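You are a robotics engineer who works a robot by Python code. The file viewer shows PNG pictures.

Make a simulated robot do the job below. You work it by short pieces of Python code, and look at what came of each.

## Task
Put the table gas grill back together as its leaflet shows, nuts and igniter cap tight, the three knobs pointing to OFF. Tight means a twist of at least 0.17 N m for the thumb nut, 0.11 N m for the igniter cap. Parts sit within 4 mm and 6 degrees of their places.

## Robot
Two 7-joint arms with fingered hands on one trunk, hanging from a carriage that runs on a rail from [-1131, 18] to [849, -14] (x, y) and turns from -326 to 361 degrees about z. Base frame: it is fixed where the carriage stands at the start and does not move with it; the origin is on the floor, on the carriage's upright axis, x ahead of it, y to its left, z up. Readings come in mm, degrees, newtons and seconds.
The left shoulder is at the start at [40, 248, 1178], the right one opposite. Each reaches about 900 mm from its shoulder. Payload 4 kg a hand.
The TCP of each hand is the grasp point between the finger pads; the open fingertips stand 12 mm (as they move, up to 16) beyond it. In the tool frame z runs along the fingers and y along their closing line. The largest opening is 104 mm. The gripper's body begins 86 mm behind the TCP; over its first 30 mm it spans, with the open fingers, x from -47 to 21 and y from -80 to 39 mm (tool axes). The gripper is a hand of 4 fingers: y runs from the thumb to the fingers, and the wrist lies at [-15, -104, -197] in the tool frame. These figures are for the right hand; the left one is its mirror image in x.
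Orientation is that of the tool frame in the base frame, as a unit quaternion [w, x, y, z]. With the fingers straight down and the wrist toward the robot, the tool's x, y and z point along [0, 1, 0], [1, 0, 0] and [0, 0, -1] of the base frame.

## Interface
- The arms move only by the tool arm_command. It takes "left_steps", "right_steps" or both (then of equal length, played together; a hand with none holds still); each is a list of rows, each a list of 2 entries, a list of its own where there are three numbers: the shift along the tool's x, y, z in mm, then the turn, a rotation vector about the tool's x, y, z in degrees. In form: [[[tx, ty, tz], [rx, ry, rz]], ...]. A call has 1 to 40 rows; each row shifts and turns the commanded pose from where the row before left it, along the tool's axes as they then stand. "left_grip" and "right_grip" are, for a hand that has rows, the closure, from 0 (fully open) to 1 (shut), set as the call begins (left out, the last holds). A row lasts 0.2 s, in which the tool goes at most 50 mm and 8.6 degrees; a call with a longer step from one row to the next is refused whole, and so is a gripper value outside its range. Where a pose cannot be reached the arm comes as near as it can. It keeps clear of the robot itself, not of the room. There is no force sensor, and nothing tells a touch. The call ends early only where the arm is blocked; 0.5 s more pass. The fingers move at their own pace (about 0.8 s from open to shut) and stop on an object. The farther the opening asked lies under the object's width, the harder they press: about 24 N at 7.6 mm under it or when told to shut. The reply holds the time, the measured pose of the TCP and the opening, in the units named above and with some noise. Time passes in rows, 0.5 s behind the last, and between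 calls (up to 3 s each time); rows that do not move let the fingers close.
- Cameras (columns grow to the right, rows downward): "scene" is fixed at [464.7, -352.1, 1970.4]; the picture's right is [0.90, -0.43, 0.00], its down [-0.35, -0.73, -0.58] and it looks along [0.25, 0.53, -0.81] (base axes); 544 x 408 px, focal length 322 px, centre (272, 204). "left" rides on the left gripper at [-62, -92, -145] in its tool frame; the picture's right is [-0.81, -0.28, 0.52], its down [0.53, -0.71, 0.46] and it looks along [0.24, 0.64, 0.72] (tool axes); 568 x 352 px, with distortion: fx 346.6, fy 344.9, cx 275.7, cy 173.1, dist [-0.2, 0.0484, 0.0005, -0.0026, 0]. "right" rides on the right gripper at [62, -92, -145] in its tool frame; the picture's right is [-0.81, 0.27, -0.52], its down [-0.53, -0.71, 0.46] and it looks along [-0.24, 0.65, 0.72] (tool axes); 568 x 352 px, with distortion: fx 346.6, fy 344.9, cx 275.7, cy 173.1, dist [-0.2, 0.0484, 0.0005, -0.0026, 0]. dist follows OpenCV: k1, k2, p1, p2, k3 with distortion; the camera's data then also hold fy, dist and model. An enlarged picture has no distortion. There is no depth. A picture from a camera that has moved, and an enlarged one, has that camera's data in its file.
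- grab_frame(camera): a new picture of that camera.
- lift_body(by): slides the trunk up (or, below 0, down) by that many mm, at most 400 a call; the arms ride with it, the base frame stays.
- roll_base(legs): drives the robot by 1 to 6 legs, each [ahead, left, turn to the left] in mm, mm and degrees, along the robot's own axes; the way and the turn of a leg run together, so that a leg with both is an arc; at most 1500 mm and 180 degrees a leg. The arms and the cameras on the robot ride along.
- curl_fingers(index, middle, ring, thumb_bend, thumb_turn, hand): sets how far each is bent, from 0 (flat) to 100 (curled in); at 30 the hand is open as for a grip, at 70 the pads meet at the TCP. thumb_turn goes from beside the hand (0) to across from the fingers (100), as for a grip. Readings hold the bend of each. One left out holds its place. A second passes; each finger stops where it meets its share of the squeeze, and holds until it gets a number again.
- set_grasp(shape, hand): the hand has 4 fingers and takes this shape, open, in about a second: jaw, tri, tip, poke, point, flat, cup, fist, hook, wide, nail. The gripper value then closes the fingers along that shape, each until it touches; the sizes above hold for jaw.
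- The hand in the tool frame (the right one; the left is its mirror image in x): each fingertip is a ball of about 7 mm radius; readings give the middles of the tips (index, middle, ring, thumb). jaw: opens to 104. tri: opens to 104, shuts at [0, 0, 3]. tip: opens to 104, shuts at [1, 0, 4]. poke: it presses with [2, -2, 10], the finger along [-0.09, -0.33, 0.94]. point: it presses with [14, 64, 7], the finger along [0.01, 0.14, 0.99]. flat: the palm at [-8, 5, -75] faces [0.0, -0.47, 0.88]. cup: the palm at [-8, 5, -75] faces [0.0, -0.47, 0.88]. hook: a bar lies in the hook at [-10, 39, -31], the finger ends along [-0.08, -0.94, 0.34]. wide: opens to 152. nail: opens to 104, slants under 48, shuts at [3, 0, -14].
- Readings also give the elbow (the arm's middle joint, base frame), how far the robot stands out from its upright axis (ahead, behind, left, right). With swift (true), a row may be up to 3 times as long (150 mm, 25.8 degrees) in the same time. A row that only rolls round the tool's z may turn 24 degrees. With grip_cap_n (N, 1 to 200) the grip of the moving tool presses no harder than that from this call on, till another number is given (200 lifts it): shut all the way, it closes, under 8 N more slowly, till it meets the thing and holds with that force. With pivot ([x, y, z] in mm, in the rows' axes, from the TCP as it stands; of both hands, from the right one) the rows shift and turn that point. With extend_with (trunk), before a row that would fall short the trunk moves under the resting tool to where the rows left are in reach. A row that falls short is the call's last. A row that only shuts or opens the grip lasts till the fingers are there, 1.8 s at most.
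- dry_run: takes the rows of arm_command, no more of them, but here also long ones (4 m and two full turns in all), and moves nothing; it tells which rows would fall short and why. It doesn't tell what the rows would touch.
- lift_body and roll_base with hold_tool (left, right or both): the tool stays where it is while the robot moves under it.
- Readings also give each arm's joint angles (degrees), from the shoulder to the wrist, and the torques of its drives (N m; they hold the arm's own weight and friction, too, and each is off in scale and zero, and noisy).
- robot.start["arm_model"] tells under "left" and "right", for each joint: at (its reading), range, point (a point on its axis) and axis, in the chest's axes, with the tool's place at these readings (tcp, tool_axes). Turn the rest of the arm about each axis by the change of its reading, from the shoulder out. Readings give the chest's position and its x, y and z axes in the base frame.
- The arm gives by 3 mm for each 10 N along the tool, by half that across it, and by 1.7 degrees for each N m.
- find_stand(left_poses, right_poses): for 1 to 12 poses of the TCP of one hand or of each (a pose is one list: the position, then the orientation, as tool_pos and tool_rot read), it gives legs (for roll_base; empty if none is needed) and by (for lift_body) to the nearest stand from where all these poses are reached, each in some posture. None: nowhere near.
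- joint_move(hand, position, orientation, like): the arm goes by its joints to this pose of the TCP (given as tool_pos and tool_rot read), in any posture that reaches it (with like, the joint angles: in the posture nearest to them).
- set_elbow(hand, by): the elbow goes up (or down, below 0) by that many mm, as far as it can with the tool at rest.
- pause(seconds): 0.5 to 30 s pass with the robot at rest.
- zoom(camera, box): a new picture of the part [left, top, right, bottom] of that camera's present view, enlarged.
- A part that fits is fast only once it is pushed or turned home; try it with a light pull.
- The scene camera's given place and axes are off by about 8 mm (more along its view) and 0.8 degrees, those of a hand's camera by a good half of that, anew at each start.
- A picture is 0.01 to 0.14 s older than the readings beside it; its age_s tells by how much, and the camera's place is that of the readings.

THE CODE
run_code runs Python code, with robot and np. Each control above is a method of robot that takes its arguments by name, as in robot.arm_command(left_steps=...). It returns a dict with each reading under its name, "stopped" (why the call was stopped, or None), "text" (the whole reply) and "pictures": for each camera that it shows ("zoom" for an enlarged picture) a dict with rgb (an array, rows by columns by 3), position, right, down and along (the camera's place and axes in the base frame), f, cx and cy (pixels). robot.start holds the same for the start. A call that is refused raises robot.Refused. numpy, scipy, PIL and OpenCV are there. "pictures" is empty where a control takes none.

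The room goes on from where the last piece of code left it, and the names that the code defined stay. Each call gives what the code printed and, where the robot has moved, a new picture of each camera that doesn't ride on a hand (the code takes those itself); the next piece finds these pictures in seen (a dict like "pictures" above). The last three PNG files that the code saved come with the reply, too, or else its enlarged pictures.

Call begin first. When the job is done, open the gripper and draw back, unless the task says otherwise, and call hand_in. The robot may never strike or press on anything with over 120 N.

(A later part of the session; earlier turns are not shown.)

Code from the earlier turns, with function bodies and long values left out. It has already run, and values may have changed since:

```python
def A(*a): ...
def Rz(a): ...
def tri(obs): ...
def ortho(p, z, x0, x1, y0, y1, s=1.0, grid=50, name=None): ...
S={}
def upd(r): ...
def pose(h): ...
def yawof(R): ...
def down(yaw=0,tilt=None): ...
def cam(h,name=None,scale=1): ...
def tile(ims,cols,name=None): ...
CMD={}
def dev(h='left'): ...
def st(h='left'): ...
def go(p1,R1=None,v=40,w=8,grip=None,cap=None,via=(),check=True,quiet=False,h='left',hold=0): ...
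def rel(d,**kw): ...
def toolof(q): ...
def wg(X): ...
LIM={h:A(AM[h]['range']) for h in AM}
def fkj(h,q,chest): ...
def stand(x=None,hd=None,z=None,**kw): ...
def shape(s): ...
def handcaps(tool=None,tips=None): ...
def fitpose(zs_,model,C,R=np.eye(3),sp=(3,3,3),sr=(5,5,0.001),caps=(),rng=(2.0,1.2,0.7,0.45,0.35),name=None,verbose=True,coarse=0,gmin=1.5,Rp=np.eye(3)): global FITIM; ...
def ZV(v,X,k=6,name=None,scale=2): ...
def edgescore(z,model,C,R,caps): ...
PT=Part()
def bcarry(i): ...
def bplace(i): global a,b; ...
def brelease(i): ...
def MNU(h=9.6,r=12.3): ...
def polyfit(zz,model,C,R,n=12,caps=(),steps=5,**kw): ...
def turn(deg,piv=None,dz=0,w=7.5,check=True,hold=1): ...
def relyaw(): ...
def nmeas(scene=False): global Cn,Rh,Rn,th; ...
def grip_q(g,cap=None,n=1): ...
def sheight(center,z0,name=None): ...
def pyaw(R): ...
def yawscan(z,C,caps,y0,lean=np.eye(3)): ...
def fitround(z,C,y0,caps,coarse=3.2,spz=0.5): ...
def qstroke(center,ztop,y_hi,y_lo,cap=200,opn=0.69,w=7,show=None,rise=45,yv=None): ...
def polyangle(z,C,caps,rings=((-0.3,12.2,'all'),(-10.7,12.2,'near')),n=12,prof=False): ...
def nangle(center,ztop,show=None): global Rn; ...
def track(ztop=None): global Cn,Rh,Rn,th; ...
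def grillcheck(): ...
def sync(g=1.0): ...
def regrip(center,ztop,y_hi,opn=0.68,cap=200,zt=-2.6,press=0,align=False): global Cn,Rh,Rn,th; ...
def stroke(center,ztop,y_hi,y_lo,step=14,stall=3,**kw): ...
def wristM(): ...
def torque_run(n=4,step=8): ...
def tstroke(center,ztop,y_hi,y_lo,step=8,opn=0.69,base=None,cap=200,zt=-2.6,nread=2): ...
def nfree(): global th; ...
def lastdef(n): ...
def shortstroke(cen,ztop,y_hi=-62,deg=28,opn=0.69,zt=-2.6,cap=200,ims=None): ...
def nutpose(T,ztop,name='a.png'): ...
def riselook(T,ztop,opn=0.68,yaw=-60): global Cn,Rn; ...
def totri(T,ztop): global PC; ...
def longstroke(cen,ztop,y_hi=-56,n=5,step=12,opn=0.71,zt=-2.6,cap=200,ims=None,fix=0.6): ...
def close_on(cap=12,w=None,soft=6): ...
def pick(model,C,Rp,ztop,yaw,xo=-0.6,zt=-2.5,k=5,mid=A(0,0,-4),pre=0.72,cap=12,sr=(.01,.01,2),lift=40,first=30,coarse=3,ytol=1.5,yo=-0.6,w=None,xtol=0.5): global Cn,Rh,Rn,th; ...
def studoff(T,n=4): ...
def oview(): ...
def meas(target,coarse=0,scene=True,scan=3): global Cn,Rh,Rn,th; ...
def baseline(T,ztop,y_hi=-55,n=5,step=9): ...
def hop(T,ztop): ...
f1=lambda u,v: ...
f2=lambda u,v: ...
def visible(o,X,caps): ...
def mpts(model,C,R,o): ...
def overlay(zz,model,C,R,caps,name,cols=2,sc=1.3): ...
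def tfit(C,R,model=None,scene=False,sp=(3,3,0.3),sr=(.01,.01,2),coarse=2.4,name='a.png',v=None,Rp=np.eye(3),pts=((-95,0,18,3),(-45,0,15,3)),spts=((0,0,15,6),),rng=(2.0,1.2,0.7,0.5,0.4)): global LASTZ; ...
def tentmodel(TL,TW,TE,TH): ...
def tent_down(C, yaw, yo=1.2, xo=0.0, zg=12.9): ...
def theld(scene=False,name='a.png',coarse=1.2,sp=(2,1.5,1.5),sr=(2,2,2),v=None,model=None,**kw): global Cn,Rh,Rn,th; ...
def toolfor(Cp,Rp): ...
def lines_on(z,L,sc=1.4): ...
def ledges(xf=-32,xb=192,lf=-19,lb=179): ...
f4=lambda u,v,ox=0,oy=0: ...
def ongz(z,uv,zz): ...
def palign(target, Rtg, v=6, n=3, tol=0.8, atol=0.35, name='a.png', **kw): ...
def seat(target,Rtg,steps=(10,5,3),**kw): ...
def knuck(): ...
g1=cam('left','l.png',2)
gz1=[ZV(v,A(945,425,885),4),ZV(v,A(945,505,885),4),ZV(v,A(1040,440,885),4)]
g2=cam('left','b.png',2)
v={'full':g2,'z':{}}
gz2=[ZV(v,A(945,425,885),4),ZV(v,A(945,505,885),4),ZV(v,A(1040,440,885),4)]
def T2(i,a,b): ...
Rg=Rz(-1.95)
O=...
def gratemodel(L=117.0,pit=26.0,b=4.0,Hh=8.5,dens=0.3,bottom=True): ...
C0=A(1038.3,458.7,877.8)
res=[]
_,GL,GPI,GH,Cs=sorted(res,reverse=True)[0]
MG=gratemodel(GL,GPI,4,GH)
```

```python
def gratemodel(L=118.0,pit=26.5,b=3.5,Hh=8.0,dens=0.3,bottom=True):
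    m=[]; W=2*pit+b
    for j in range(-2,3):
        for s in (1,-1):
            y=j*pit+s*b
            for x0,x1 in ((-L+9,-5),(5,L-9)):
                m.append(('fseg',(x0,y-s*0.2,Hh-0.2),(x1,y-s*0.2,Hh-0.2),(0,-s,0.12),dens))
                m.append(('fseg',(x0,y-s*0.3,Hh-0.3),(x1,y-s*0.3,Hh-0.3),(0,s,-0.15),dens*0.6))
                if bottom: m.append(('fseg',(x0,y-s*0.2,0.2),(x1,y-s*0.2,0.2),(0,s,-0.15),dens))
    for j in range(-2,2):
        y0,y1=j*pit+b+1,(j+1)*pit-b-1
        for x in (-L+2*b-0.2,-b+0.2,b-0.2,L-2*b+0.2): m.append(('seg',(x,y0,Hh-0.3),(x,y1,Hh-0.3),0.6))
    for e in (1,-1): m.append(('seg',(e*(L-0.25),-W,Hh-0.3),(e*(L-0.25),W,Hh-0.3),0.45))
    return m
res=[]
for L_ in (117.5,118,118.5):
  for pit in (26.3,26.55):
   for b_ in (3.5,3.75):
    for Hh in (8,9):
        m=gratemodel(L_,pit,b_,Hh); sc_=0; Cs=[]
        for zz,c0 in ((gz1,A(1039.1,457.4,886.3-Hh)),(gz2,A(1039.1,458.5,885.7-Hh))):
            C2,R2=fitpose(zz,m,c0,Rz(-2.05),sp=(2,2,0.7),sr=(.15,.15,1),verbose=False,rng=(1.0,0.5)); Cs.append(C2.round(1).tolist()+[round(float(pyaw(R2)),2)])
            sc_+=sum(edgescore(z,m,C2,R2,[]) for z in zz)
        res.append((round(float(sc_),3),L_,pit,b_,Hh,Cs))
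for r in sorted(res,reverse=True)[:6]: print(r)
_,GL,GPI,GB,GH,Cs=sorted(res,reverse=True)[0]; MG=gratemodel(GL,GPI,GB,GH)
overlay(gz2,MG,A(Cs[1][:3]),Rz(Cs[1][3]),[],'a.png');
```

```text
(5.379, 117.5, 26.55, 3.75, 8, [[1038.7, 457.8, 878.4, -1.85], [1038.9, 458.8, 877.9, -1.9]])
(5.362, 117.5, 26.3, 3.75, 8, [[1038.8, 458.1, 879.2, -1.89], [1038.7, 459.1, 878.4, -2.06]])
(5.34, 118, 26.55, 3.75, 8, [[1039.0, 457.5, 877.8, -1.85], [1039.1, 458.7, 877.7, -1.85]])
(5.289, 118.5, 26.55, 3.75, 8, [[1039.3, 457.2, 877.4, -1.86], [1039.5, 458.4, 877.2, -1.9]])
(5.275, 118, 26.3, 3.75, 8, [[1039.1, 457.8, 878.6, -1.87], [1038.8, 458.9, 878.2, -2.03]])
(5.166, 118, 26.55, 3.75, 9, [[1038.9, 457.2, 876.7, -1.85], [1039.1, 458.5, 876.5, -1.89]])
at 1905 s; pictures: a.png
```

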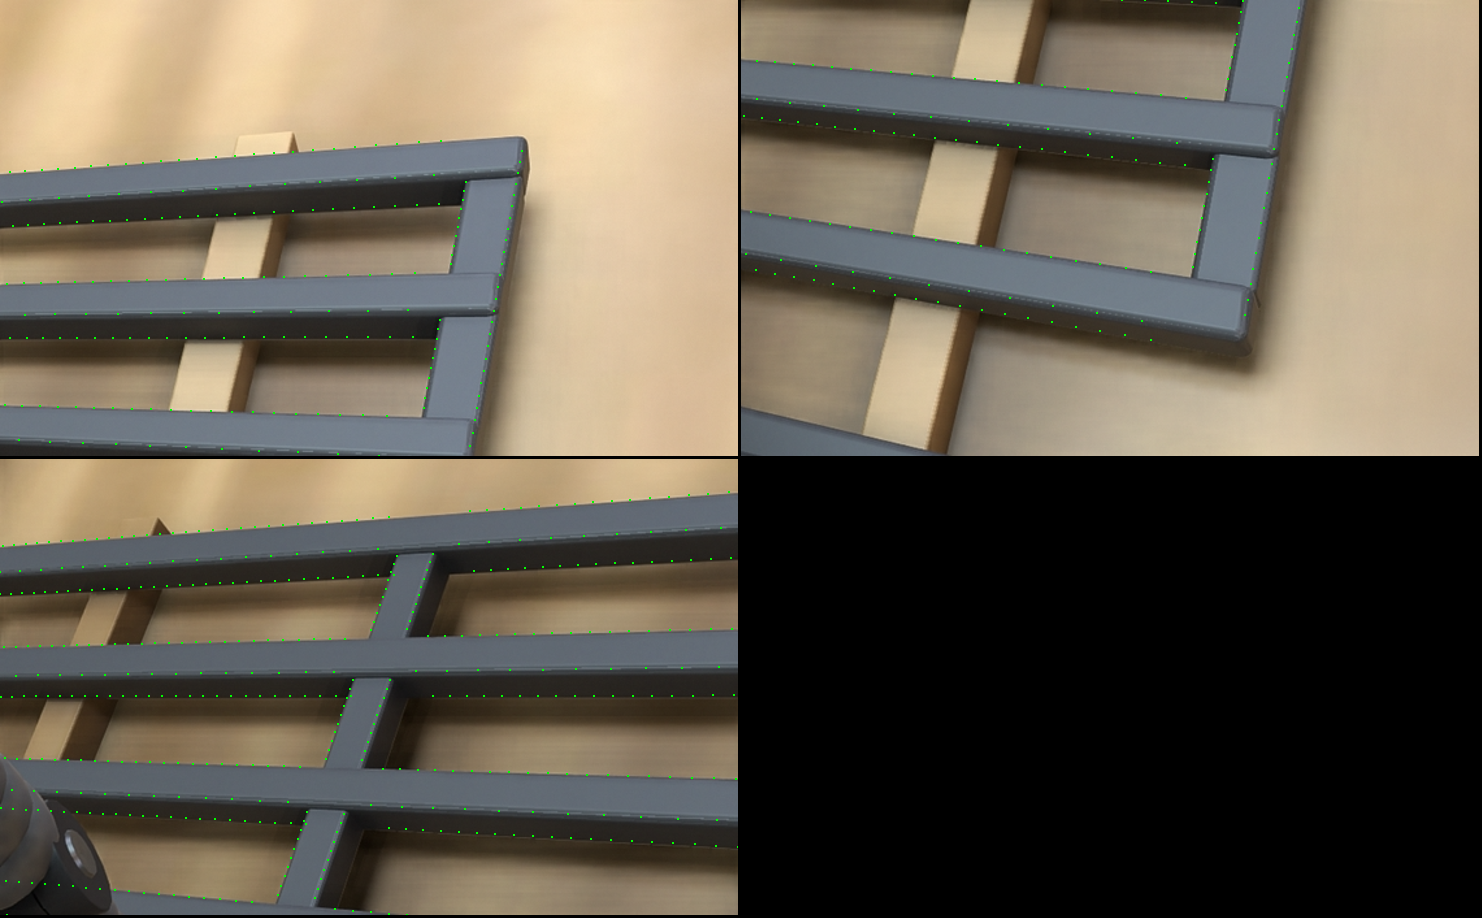

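```python
GL,GPI,GB,GH=117.75,26.45,3.75,8.0; MG=gratemodel(GL,GPI,GB,GH)
_hc0=handcaps
def handcaps(tool=None,tips=None):
    p,R=tool or pose('left'); c=_hc0(tool,tips)
    extra=[((2,-22,-90),(12,5,-88),22),((0,20,-80),(25,20,-80),17),((10,0,-100),(12,-70,-170),30),((0,-36,-55),(3,-20,-85),17)]
    return c+[(p+R@A(a),p+R@A(b),r) for a,b,r in extra]
GKW=dict(model=MG,pts=((-100,-25,8,3),(-95,35,8,3),(-35,5,8,3)))
def grate_over(C,yaw,xo=21.6,yo=0.6,hs=(45,24)):
    R=down(yaw-90); Rt=Rz(yaw); C=A(C).copy()
    for h in hs:
        sync(); go(C+A(0,0,h)-R@A(xo,yo,0),R,v=12 if h>30 else 6,hold=2,quiet=True,check=(h>30))
        C,Rt,tool=tfit(C,Rt,name=None,coarse=3.2,**GKW); C[2]=878; t=tool[1].T@(C-tool[0]); yaw=pyaw(Rt); R=down(yaw-90); print(h,'grate',C,'yaw %.2f'%yaw,'in tool',t,'rel yaw %.2f'%(yaw-90-yawof(tool[1])))
    for i in range(4):
        if abs(t[1]-yo)<0.7 and abs(t[0]-xo)<1.0: break
        rel(R@A(t[0]-xo,t[1]-yo,0)*0.75,check=False,quiet=True,hold=1)
        C,Rt,tool=tfit(C,Rt,name=None,**GKW); C[2]=878; t=tool[1].T@(C-tool[0]); print('  in tool',t)
    return C,Rt,t
grip_q(0.3,n=2); grip_q(0.405,n=3); print(S['left_opening'],S['left_fingertips'])
C=A(1039,458.3,878); go(C+A(-21,0,80),down(-92),v=25,quiet=True)
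C,Rt,t=grate_over(C,-1.9); tfit(C,Rt,**GKW); l=cam('left','l.png',2); st()
```

```text
62.4 [[-9.4, 37.9, 4.5], [9.6, 37.5, 3.5], [24.9, -6.9, -55.9], [0.1, -38.3, 3.2]]
45 grate [1038.51  457.59  878.  ] yaw -1.71 in tool [22.31  0.84 45.7 ] rel yaw 0.22
24 grate [1038.76  458.1   878.  ] yaw -1.86 in tool [21.33  0.   24.11] rel yaw 0.20
pos [1017.6  458.7  901.7] yaw -92.1 tilt 0.4 dev [ 0.7 -0.1 -0.3] [-0.3  0.1 -0.3] open 62.4 q [82, 95, -118, 73, 143, -67, -116] elb [744, 510, 1289]
at 1911 s; pictures: scene, a.png, l.png
```

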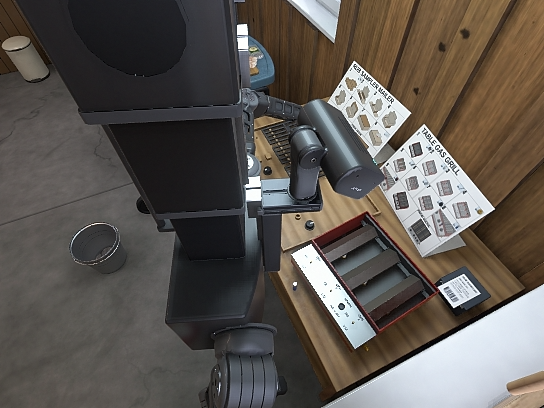

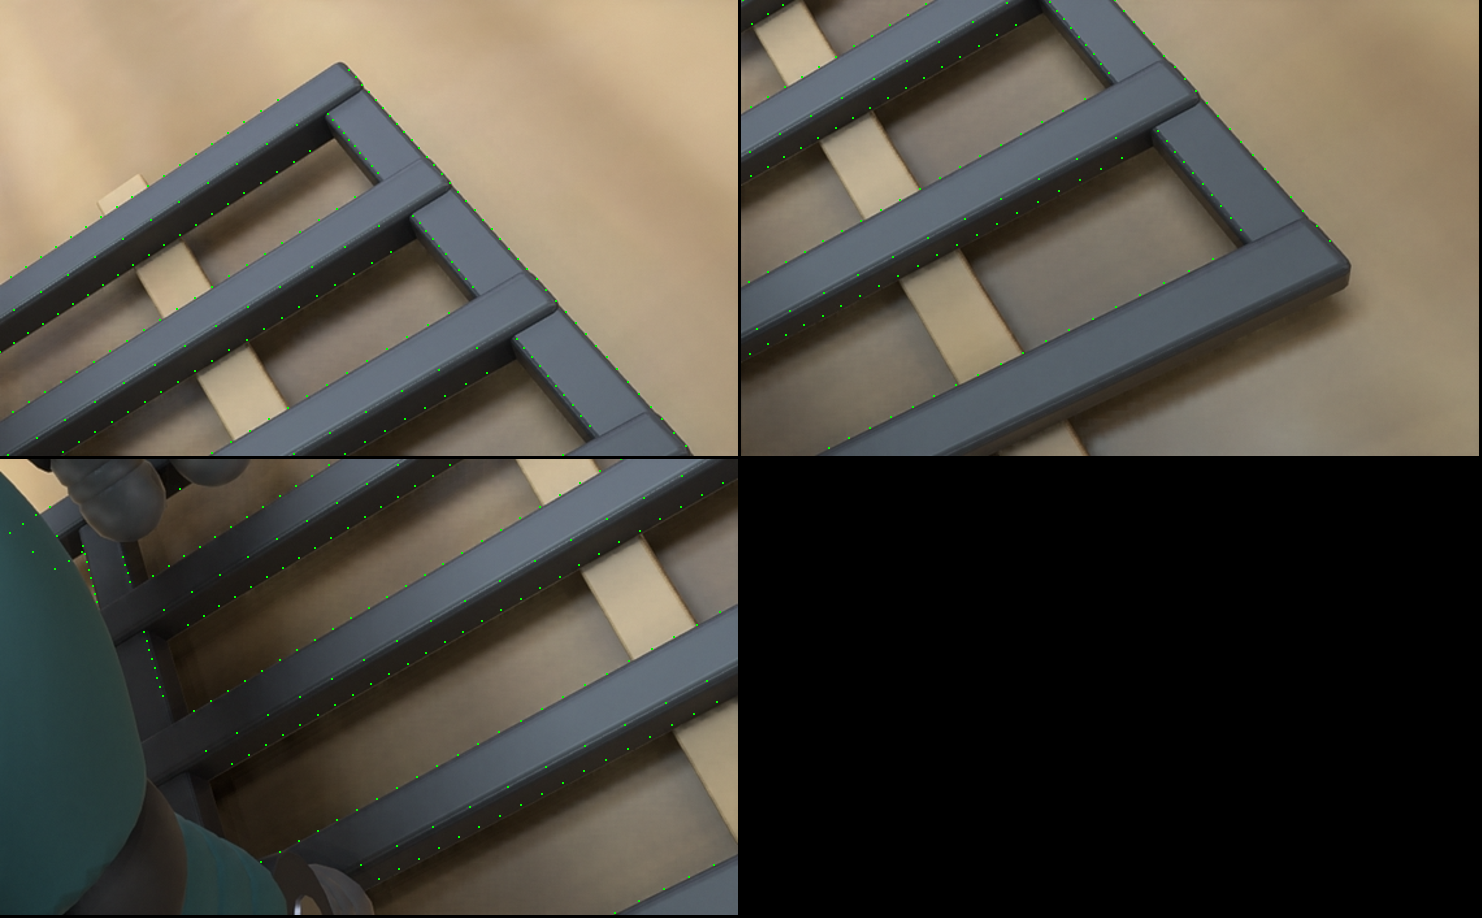

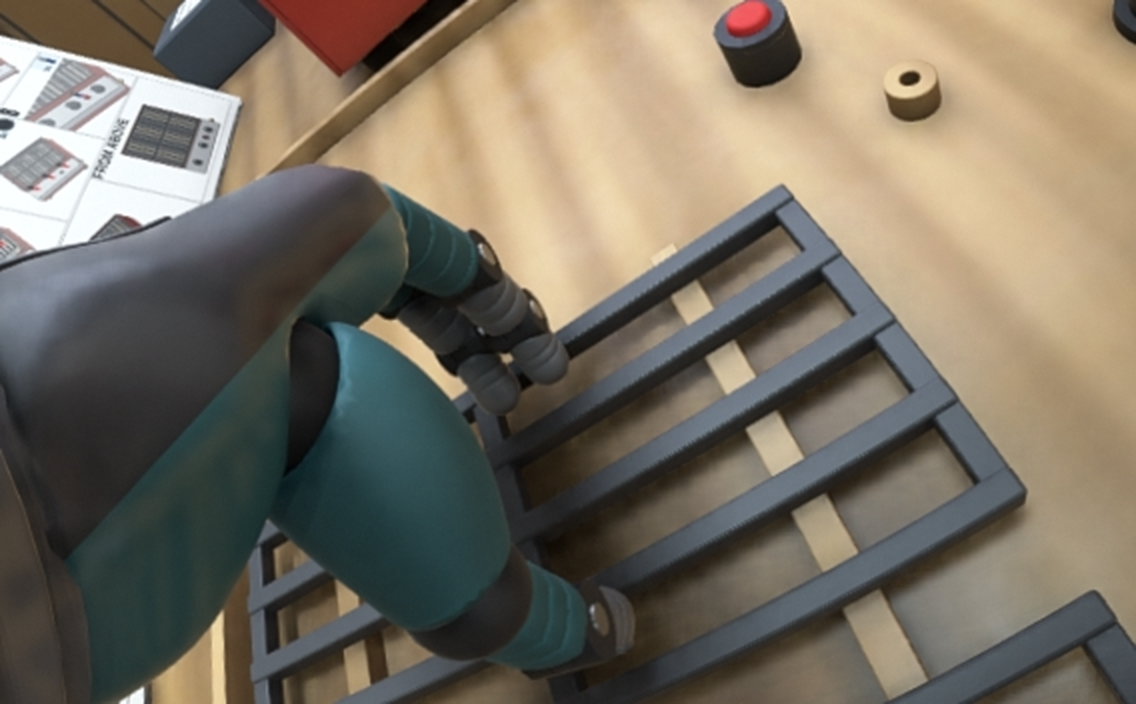

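```python
print(LIM['left'].T)
def grate_in(C,Rt,t,zg=6.7,xo=21.6,yo=0.3):
    for h in (15,10,zg):
        R=CMD['left'][1]; d=R@A(t[0]-xo,t[1]-yo,0)*(0.5 if h>12 else 0.0); d[2]=-(t[2]-h)
        rel(d,v=2,check=False,quiet=True,hold=1)
        C,Rt,tool=tfit(C,Rt,name='a.png' if h==zg else None,coarse=0,**GKW); t=tool[1].T@(C-tool[0]); print(h,'grate',C,'yaw %.2f'%pyaw(Rt),'in tool',t,'dev',dev()[0].round(1),'open',S['left_opening']); C[2]=878
        if t[2]>h+2.5: print('held up'); break
    return C,Rt,tool
C,Rt,tool=grate_in(C,Rt,t); l=cam('left','l.png',2); q_free=A(S['left_joint torques']); print(q_free,S['left_fingertips'])
```

```text
[[ -66.  -23. -147.    2. -164. -115. -172.]
 [ 170.  147.  147.  144.  164.  115.  172.]]
15 grate [1038.98  458.65  878.33] yaw -1.79 in tool [21.37  0.04 14.61] dev [ 1.1  0.6 -0.4] open 62.4
10 grate [1038.58  458.52  878.39] yaw -1.90 in tool [21.3  -0.06 10.73] dev [ 0.1  1.  -0.2] open 62.1
6.7 grate [1039.21  458.45  877.68] yaw -1.88 in tool [20.86  0.11  8.96] dev [0.7 0.8 1.3] open 61.4
[ 2.78  0.1   5.47 -2.21  0.21 -0.14  0.16] [[-9.4, 37.9, 4.5], [9.4, 36.6, 4.6], [24.9, -6.9, -55.9], [0.1, -38.3, 3.2]]
at 1914 s; pictures: scene, a.png, l.png
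```

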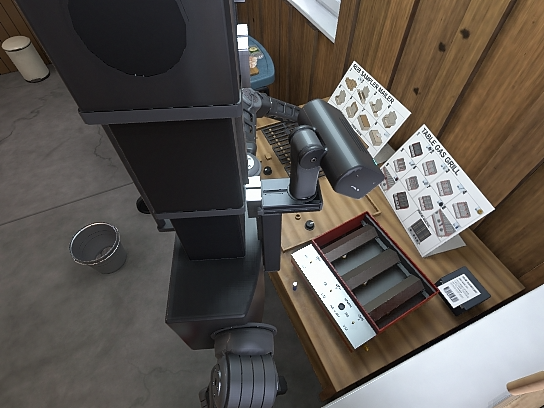

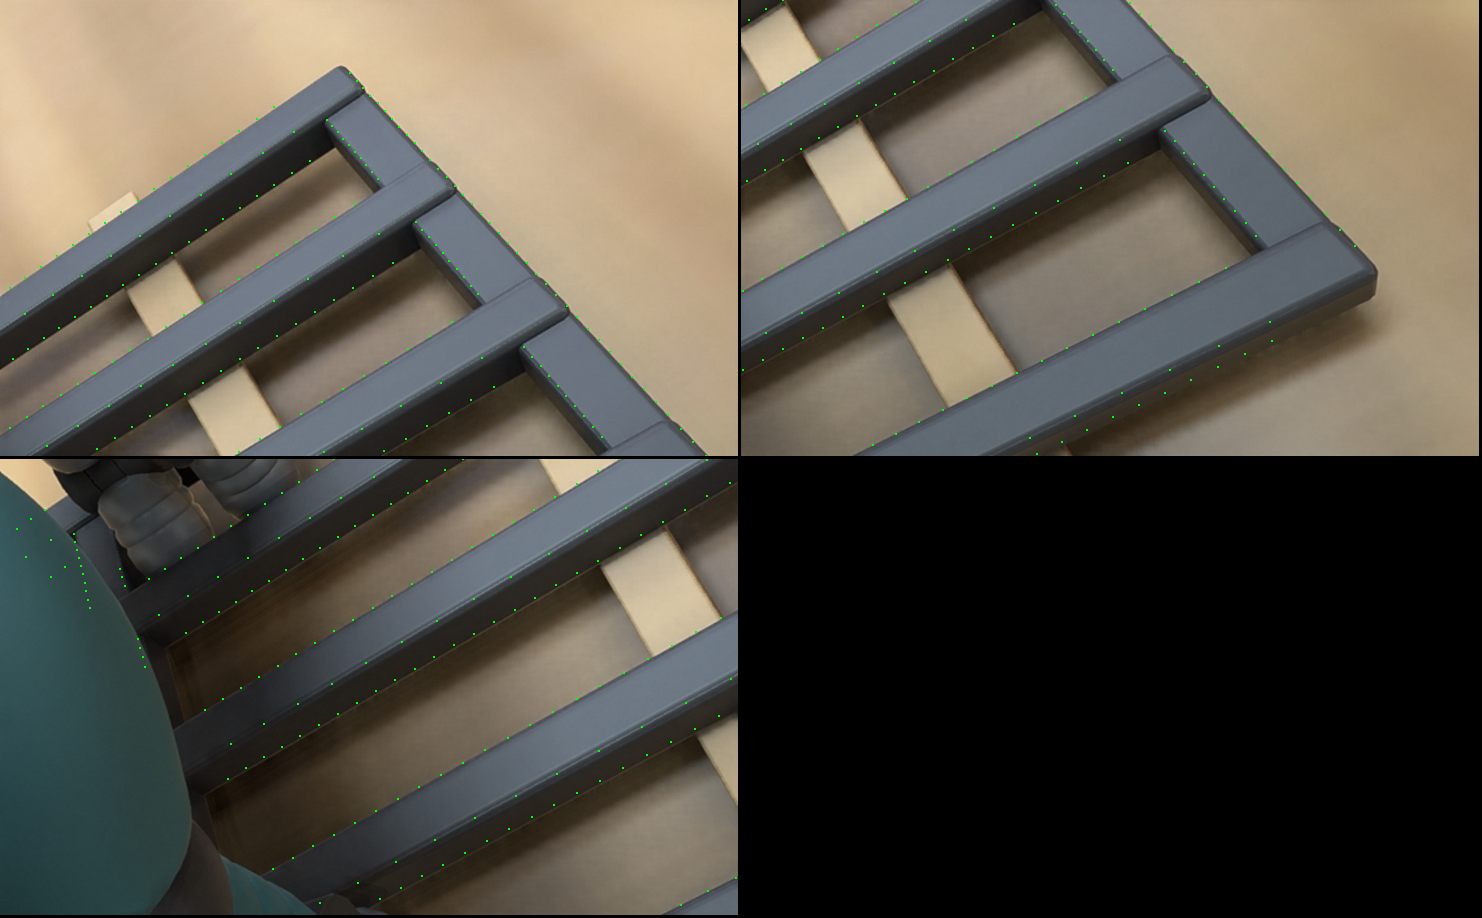

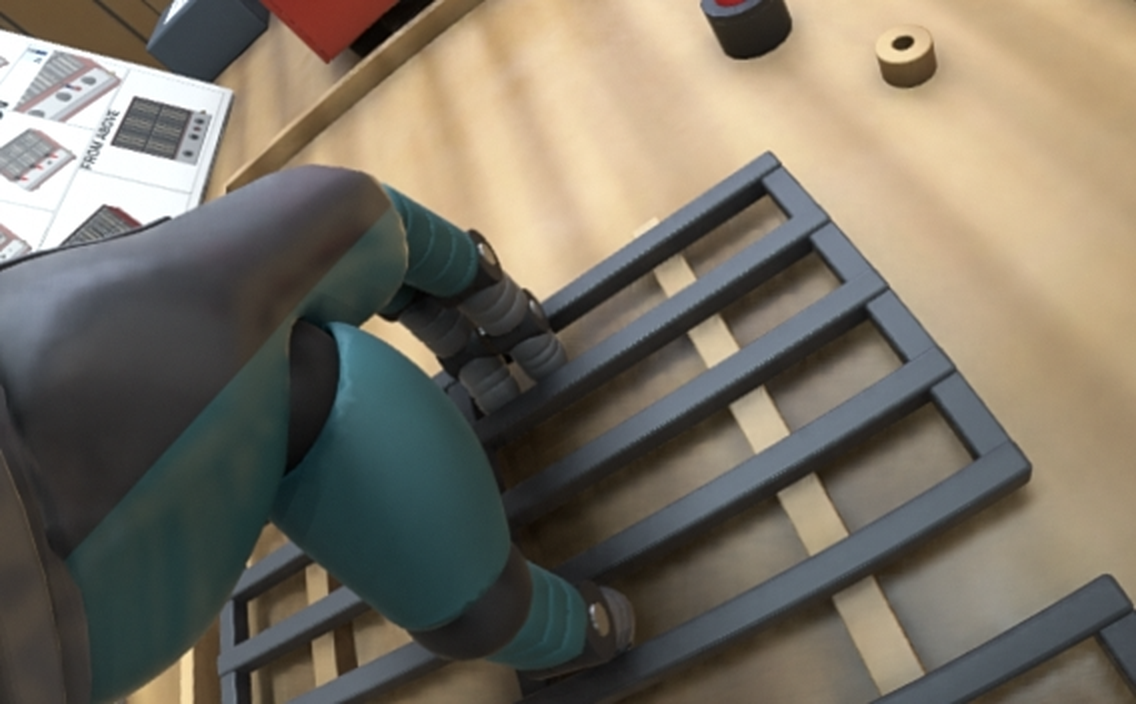

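```python
def gheld(**k):
    kk=dict(GKW); kk.update(k); theld(**kk)
th=tool[1].T@(C-tool[0]); Rh=tool[1].T@Rt
grip_q(1.0,cap=3,n=3); print(S['left_opening']); rel((0,0,-1.2),v=1.2,check=False,hold=1); gheld(name=None,coarse=0)
grip_q(1.0,cap=200,n=3); print(S['left_opening'],S['left_fingertips']); gheld(name=None,coarse=0); q0=A(S['left_joint torques'])
rel((0,0,8),v=2,check=False,hold=1); gheld(name=None,coarse=0,sr=(2,4,2)); rel((0,0,7),v=2,check=False,hold=1); gheld(coarse=0,sr=(2,4,2)); print(A(S['left_joint torques'])-q0); l=cam('left','l.png',2)
```

```text
58.7
pos [1017.5  457.1  886.3] yaw -91.9 tilt 0.9 dev [ 0.7 -1.9  3.2] [-0.9  0.  -0.2] open 58.7 q [80, 93, -120, 71, 147, -66, -119] elb [751, 509, 1285]
 part [1038.8   457.52  879.14] yaw -2.06 roll 0.57 pitch 0.35 | in hand [21.01 -0.88  7.62] [ 1.42 -0.39  0.08] open 58.7
50.7 [[-9.5, 34.6, 3.5], [8.4, 34.7, 3.1], [25.3, -4.5, -65.3], [0.3, -35.2, 2.3]]
 part [1039.19  459.25  878.86] yaw -2.06 roll 0.69 pitch 0.42 | in hand [20.65 -0.6   7.29] [ 1.32 -0.51  0.15] open 50.7
pos [1017.6  458.   889.2] yaw -92.1 tilt 0.4 dev [ 0.8 -1.  -1.9] [-0.3  0.1 -0.3] open 50.1 q [81, 93, -119, 72, 146, -66, -118] elb [751, 510, 1288]
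 part [1037.85  457.65  881.27] yaw -1.80 roll 0.62 pitch 1.30 | in hand [20.64 -0.9   7.91] [ 0.99 -1.18 -0.18] open 50.1
pos [1017.6  458.6  898.5] yaw -92.1 tilt 0.4 dev [ 0.8 -0.4  0.4] [-0.3  0.1 -0.3] open 49.7 q [81, 94, -118, 73, 144, -67, -117] elb [746, 512, 1291]
 part [1037.56  458.54  888.03] yaw -1.77 roll 0.75 pitch 5.68 | in hand [20.13 -0.91  9.72] [ 1.09 -5.49 -0.22] open 49.7
[ 2.15  0.74  3.52 -1.62  0.88 -0.77  0.  ]
at 1919 s; pictures: scene, a.png, l.png
```

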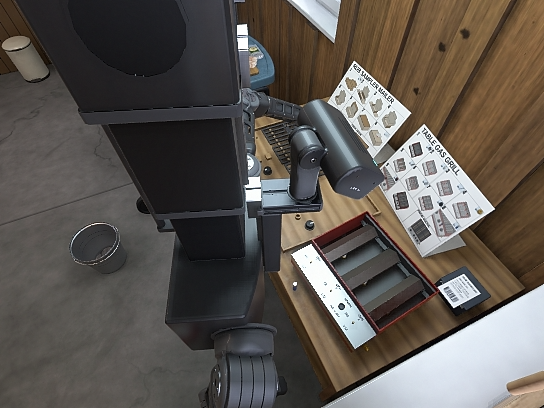

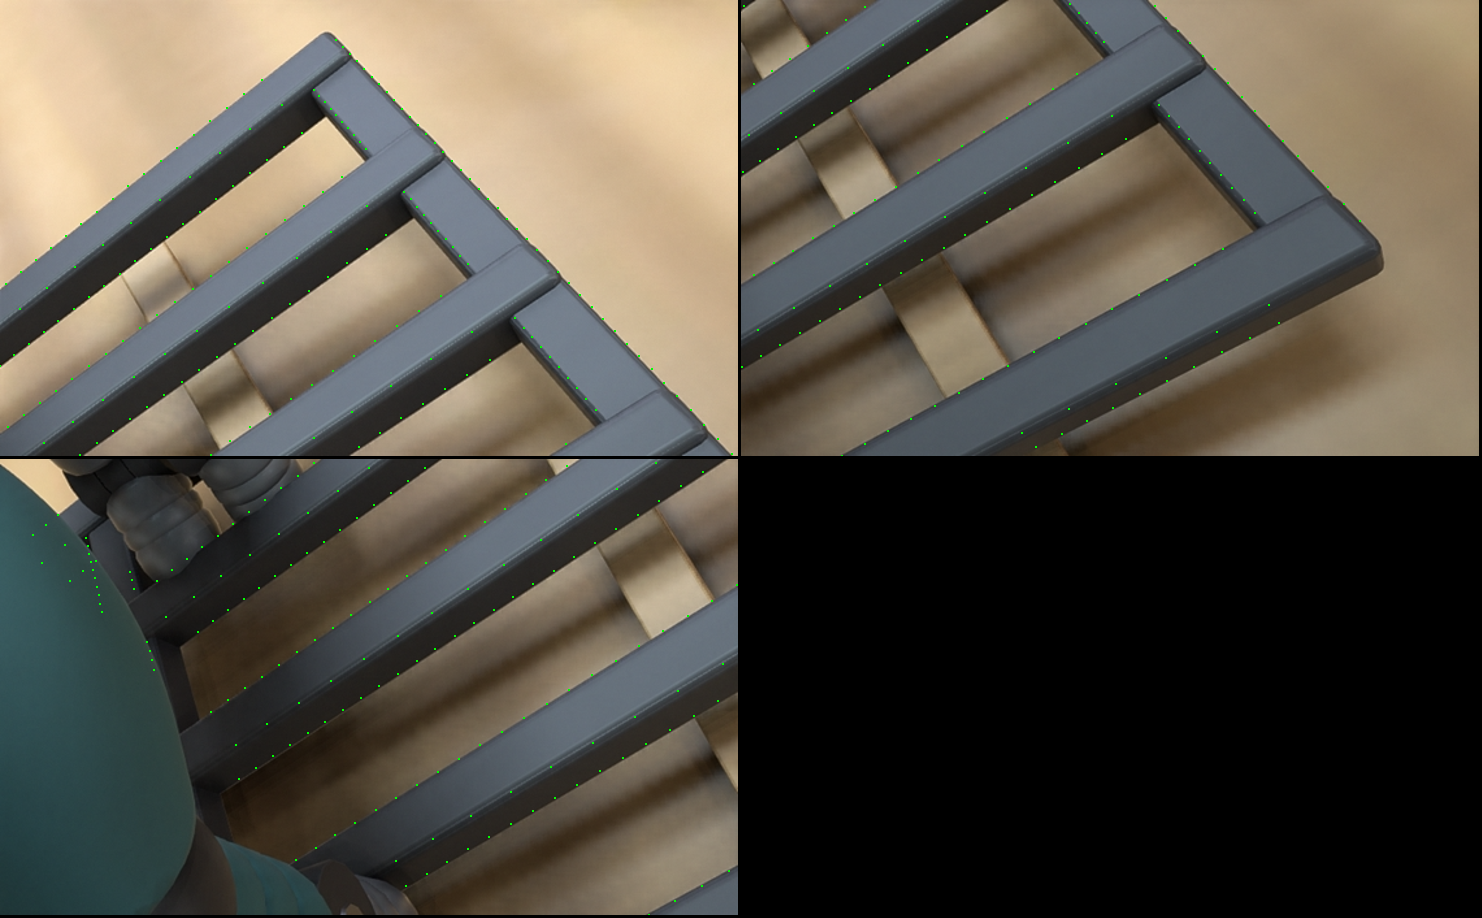

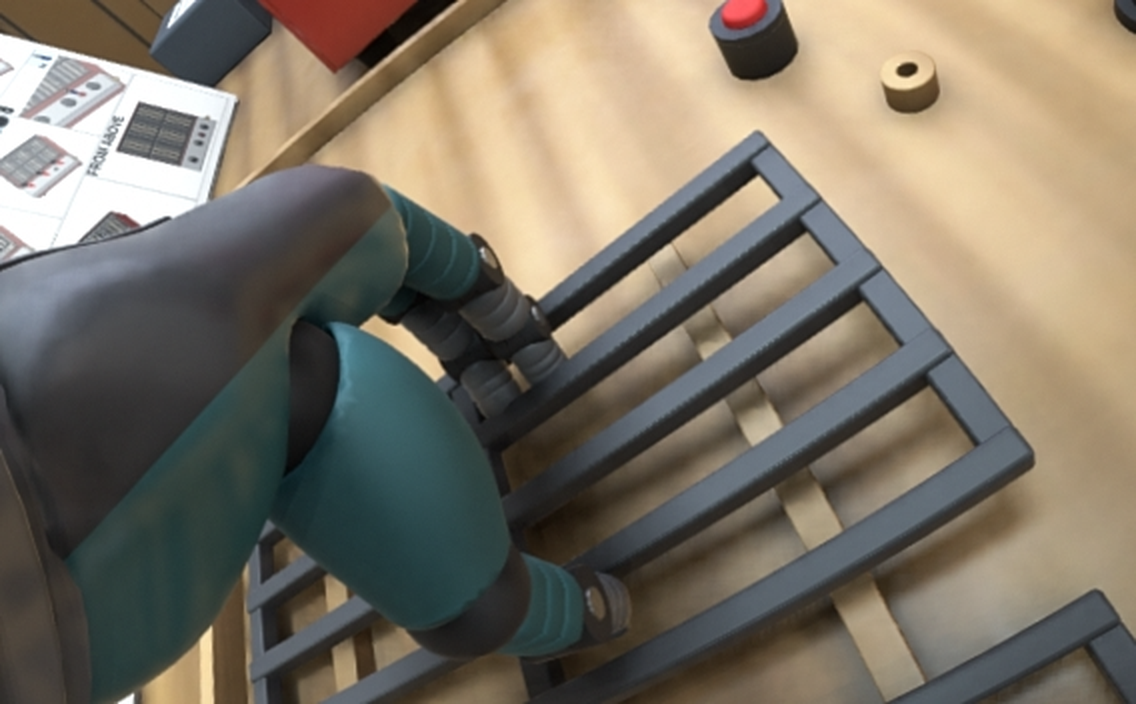

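```python
upd(robot.pause(seconds=1)); gheld(name=None,coarse=0,sr=(2,4,2),rng=(3,2,1.2,0.7,0.5))
rel((0,0,5),v=2,check=False,hold=1); gheld(name=None,coarse=0,sr=(2,4,2),rng=(4,3,2,1.2,0.7,0.5))
upd(robot.pause(seconds=2)); gheld(coarse=0,sr=(2,4,2),rng=(3,2,1.2,0.7,0.5)); print(A(S['left_joint torques'])-q0,S['left_fingertips'])
```

```text
part [1037.69  458.63  887.81] yaw -1.84 roll 0.77 pitch 5.58 | in hand [20.35 -0.88  9.85] [ 1.12 -5.4  -0.15] open 49.6
pos [1016.6  459.9  902.4] yaw -92.1 tilt 0.4 dev [-0.2  0.9 -0.7] [-0.3  0.1 -0.3] open 49.6 q [81, 95, -117, 73, 143, -67, -116] elb [741, 512, 1288]
 part [1037.62  459.22  891.83] yaw -1.81 roll 0.98 pitch 8.18 | in hand [20.11 -0.93 10.82] [ 1.35 -8.05 -0.18] open 49.6
 part [1036.46  458.68  892.12] yaw -1.64 roll 1.07 pitch 8.58 | in hand [20.03 -0.97 10.94] [ 1.35 -8.35 -0.24] open 49.6
[ 2.3   1.08  3.9  -1.14  0.87 -0.8   0.03] [[-9.5, 34.6, 3.5], [9.4, 34.8, 4.8], [25.2, -3.8, -65.9], [0.3, -35.2, 2.3]]
at 1923 s; pictures: scene, a.png
```

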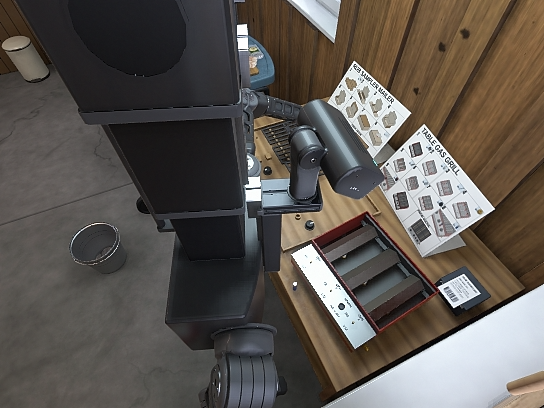

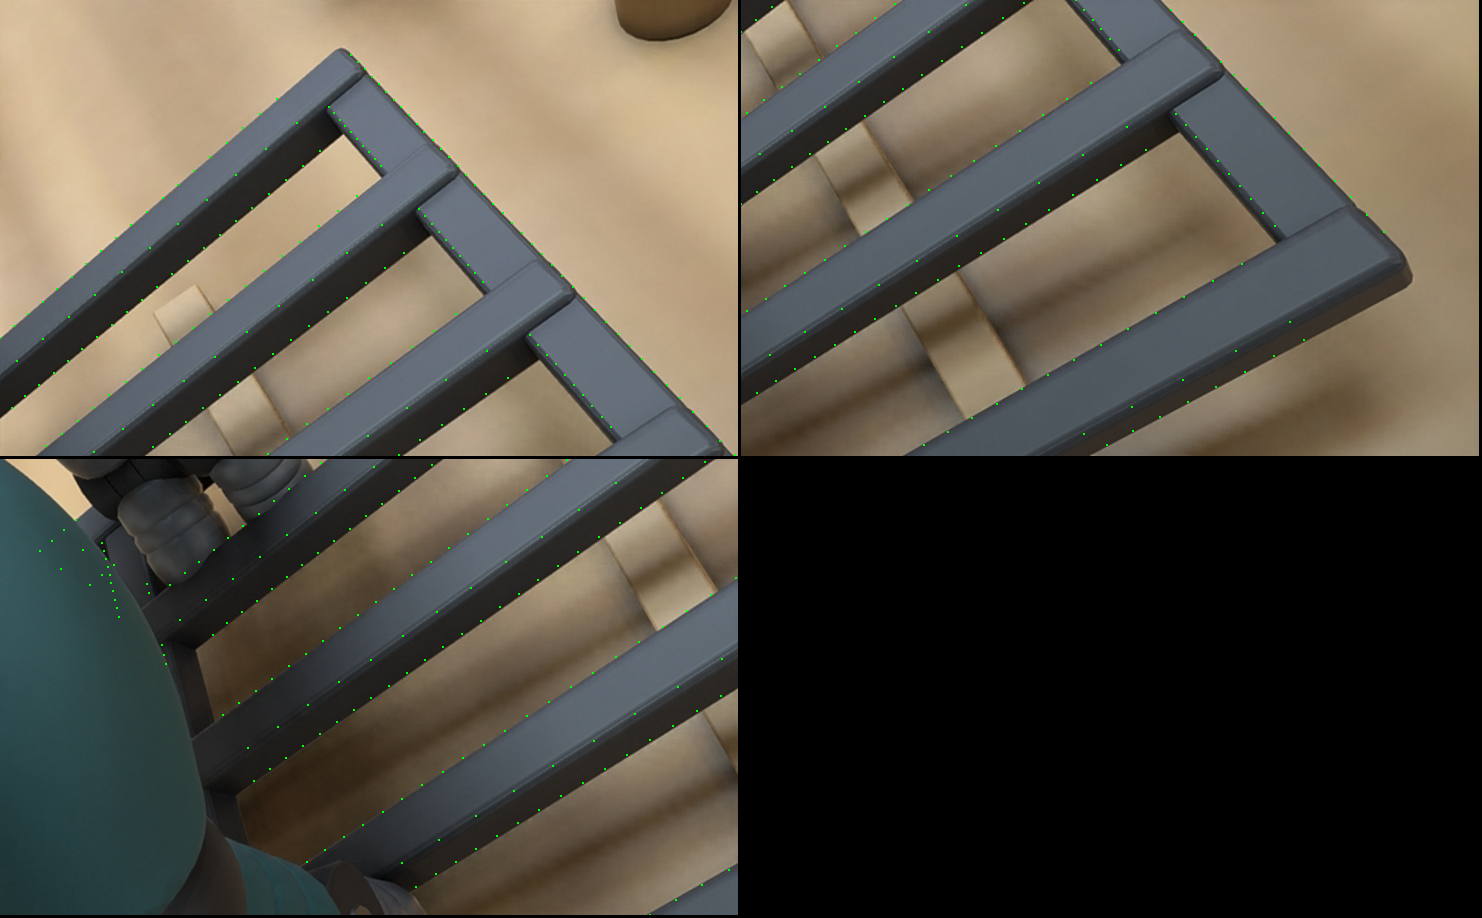

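```python
tq_l=A(S['left_joint torques']); pL=CMD['left'][0].copy()
for d in (5,5,5):
    rel((0,0,-d),v=1.7,check=False,quiet=True,hold=1); gheld(name=None,coarse=0,sr=(2,4,2),rng=(4,3,2,1.2,0.7,0.5))
print(dev()[0])
grip_q(0.42,cap=8,n=3); print(S['left_opening'])
go(pL,v=2.5,check=False,hold=2); tq_f=A(S['left_joint torques'])
_,_,J,_=fkj('left',A(S['left_joint angles']),(A(S['chest position']),A(S['chest axes']).T)); jz=J[2]/1000
print('weight borne',(tq_l-tq_f)@jz/(jz@jz),(tq_l-tq_f),jz)
rel((0,0,25),v=8,hold=2,check=False)
C,Rt,tool=tfit(A(1038.5,458.5,878),Rz(-1.9),coarse=3.2,**GKW); print(C,pyaw(Rt)); C[2]=878
```

```text
part [1037.79  459.09  887.12] yaw -3.03 roll 0.64 pitch 5.77 | in hand [21.23 -0.46 10.29] [ 1.08 -5.52  1.02] open 49.0
 part [1037.6   458.16  883.14] yaw -1.96 roll 0.74 pitch 2.83 | in hand [21.09 -0.3   9.63] [ 0.79 -2.77  0.44] open 49.4
 part [1038.42  458.17  879.4 ] yaw -1.61 roll 0.48 pitch 0.51 | in hand [21.27 -0.4   8.91] [ 0.57 -0.52  0.09] open 49.4
[ 0.59 -0.39 -0.45]
58.4
pos [1016.4  459.3  903.5] yaw -91.6 tilt 0.3 dev [-0.4  0.3  0.4] [-0.2 -0.1  0.1] open 61.1 q [81, 95, -116, 74, 143, -67, -116] elb [743, 512, 1292]
weight borne 4.23447164737148 [ 0.94  0.2   1.45  0.02  0.46 -0.39  0.03] [ 0.27  0.06  0.31 -0.02  0.09 -0.06  0.01]
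pos [1018.2  459.6  926.8] yaw -91.6 tilt 0.3 dev [ 1.4  0.6 -1.3] [-0.2 -0.1  0.1] open 61.1 q [85, 98, -115, 77, 138, -70, -111] elb [728, 519, 1293]
[1038.34  458.37  877.68] -1.7243405758078558
at 1930 s; pictures: scene, a.png
```

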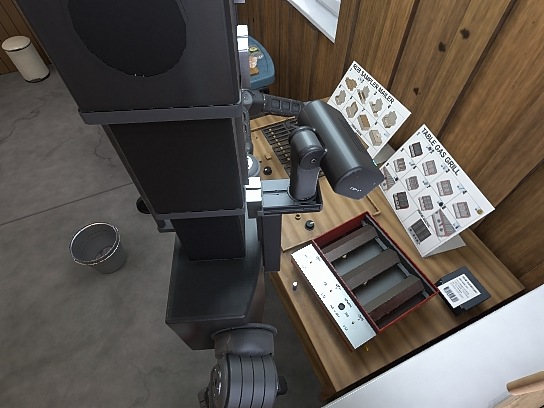

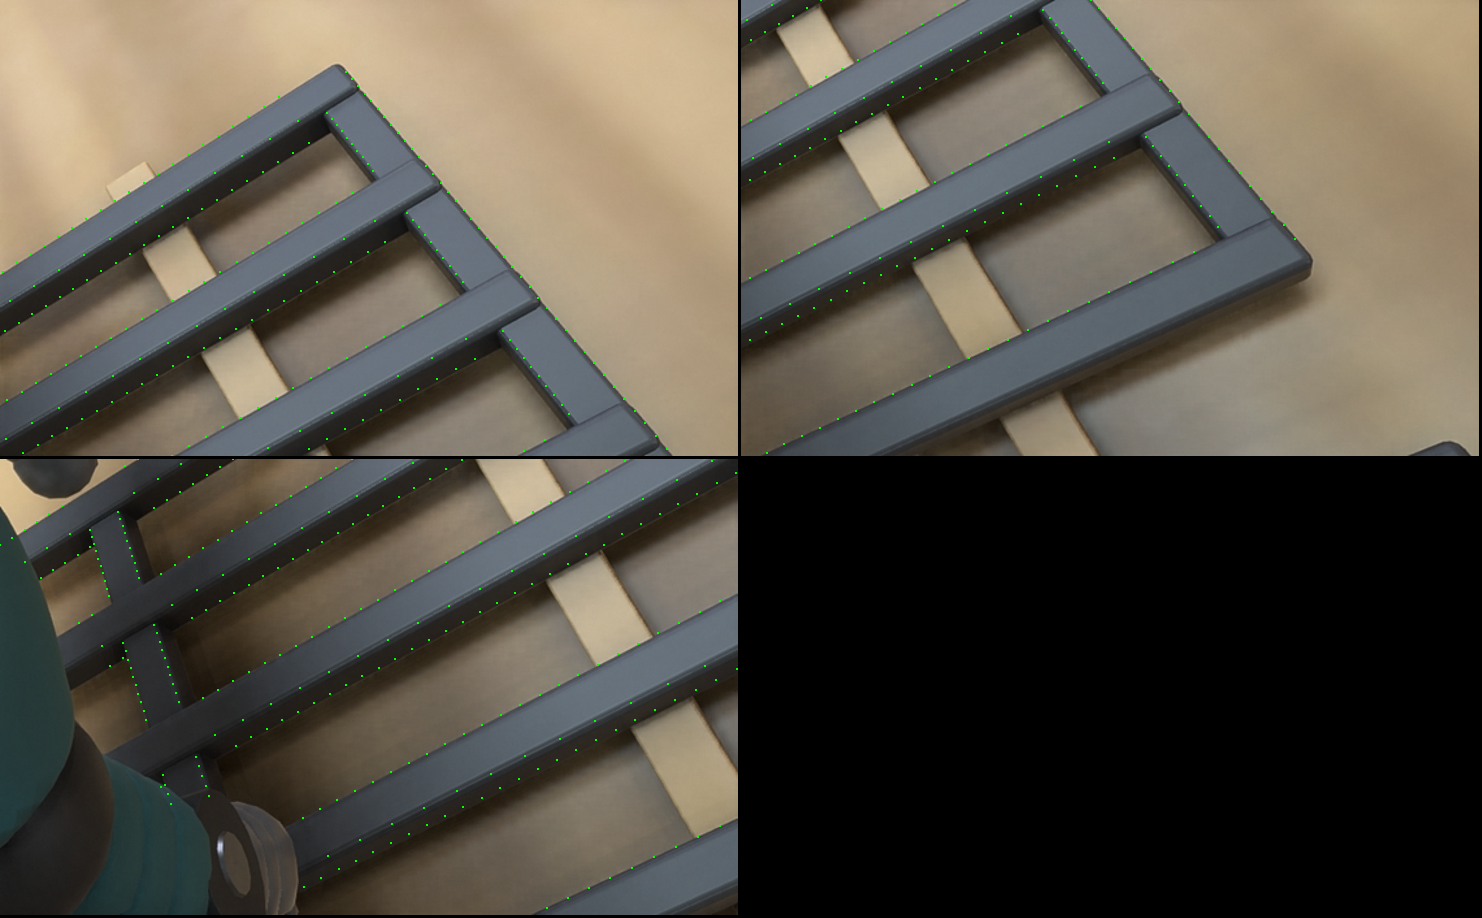

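```python
SK=18.0
def grate_over(C,yaw,xo=-0.5,yo=0.0,hs=(45,24),sk=SK):
    R=down(yaw-90+sk); Rt=Rz(yaw); C=A(C).copy()
    for h in hs:
        sync(); go(C+A(0,0,h)-R@A(xo,yo,0),R,v=12 if h>30 else 6,hold=2,quiet=True,check=(h>30))
        C,Rt,tool=tfit(C,Rt,name=None,coarse=3.2,**GKW); C[2]=878; t=tool[1].T@(C-tool[0]); yaw=pyaw(Rt); R=down(yaw-90+sk); print(h,'grate',C,'yaw %.2f'%yaw,'in tool',t,'skew %.2f'%-(yaw-90-yawof(tool[1])))
    for i in range(5):
        if abs(t[1]-yo)<0.7 and abs(t[0]-xo)<0.6: break
        rel(R@A(t[0]-xo,t[1]-yo,0)*0.7,check=False,quiet=True,hold=1)
        C,Rt,tool=tfit(C,Rt,name=None,**GKW); C[2]=878; t=tool[1].T@(C-tool[0]); print('  in tool',t)
    tips=tool[0]+A(S['left_fingertips'])[[0,3]]@tool[1].T; print('tips in grate frame',(tips-C)@Rt)
    return C,Rt,t
GKW=dict(model=MG,pts=((-100,-25,8,3),(-85,25,8,3),(-25,0,8,3)))
go(C+A(0,0,70),down(-74),v=15,quiet=True); shape('tip'); grip_q(0.375,cap=200,n=3); print(S['left_opening'],S['left_fingertips'])
C,Rt,t=grate_over(C,-1.75); tfit(C,Rt,**GKW); l=cam('left','l.png',2); st()
```

```text
64.9 [[0.0, 39.5, 4.3], [9.1, -4.3, -47.4], [25.4, -6.6, -55.2], [0.1, -40.0, 2.3]]
45 grate [1037.89  456.95  878.  ] yaw -1.74 in tool [-0.96 -0.31 44.09] skew 17.84
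24 grate [1037.24  457.68  878.  ] yaw -1.72 in tool [-0.6   0.15 24.84] skew 17.86
tips in grate frame [[ 12.64 -37.22  20.62]
 [-11.64  38.49  22.45]]
pos [1037.1  457.5  902.4] yaw -73.9 tilt 0.1 dev [-1.3  0.4  0.4] [-0.1 -0.  -0.2] open 64.9 q [83, 97, -118, 77, 145, -56, -102] elb [729, 518, 1288]
at 1937 s; pictures: scene, a.png, l.png
```

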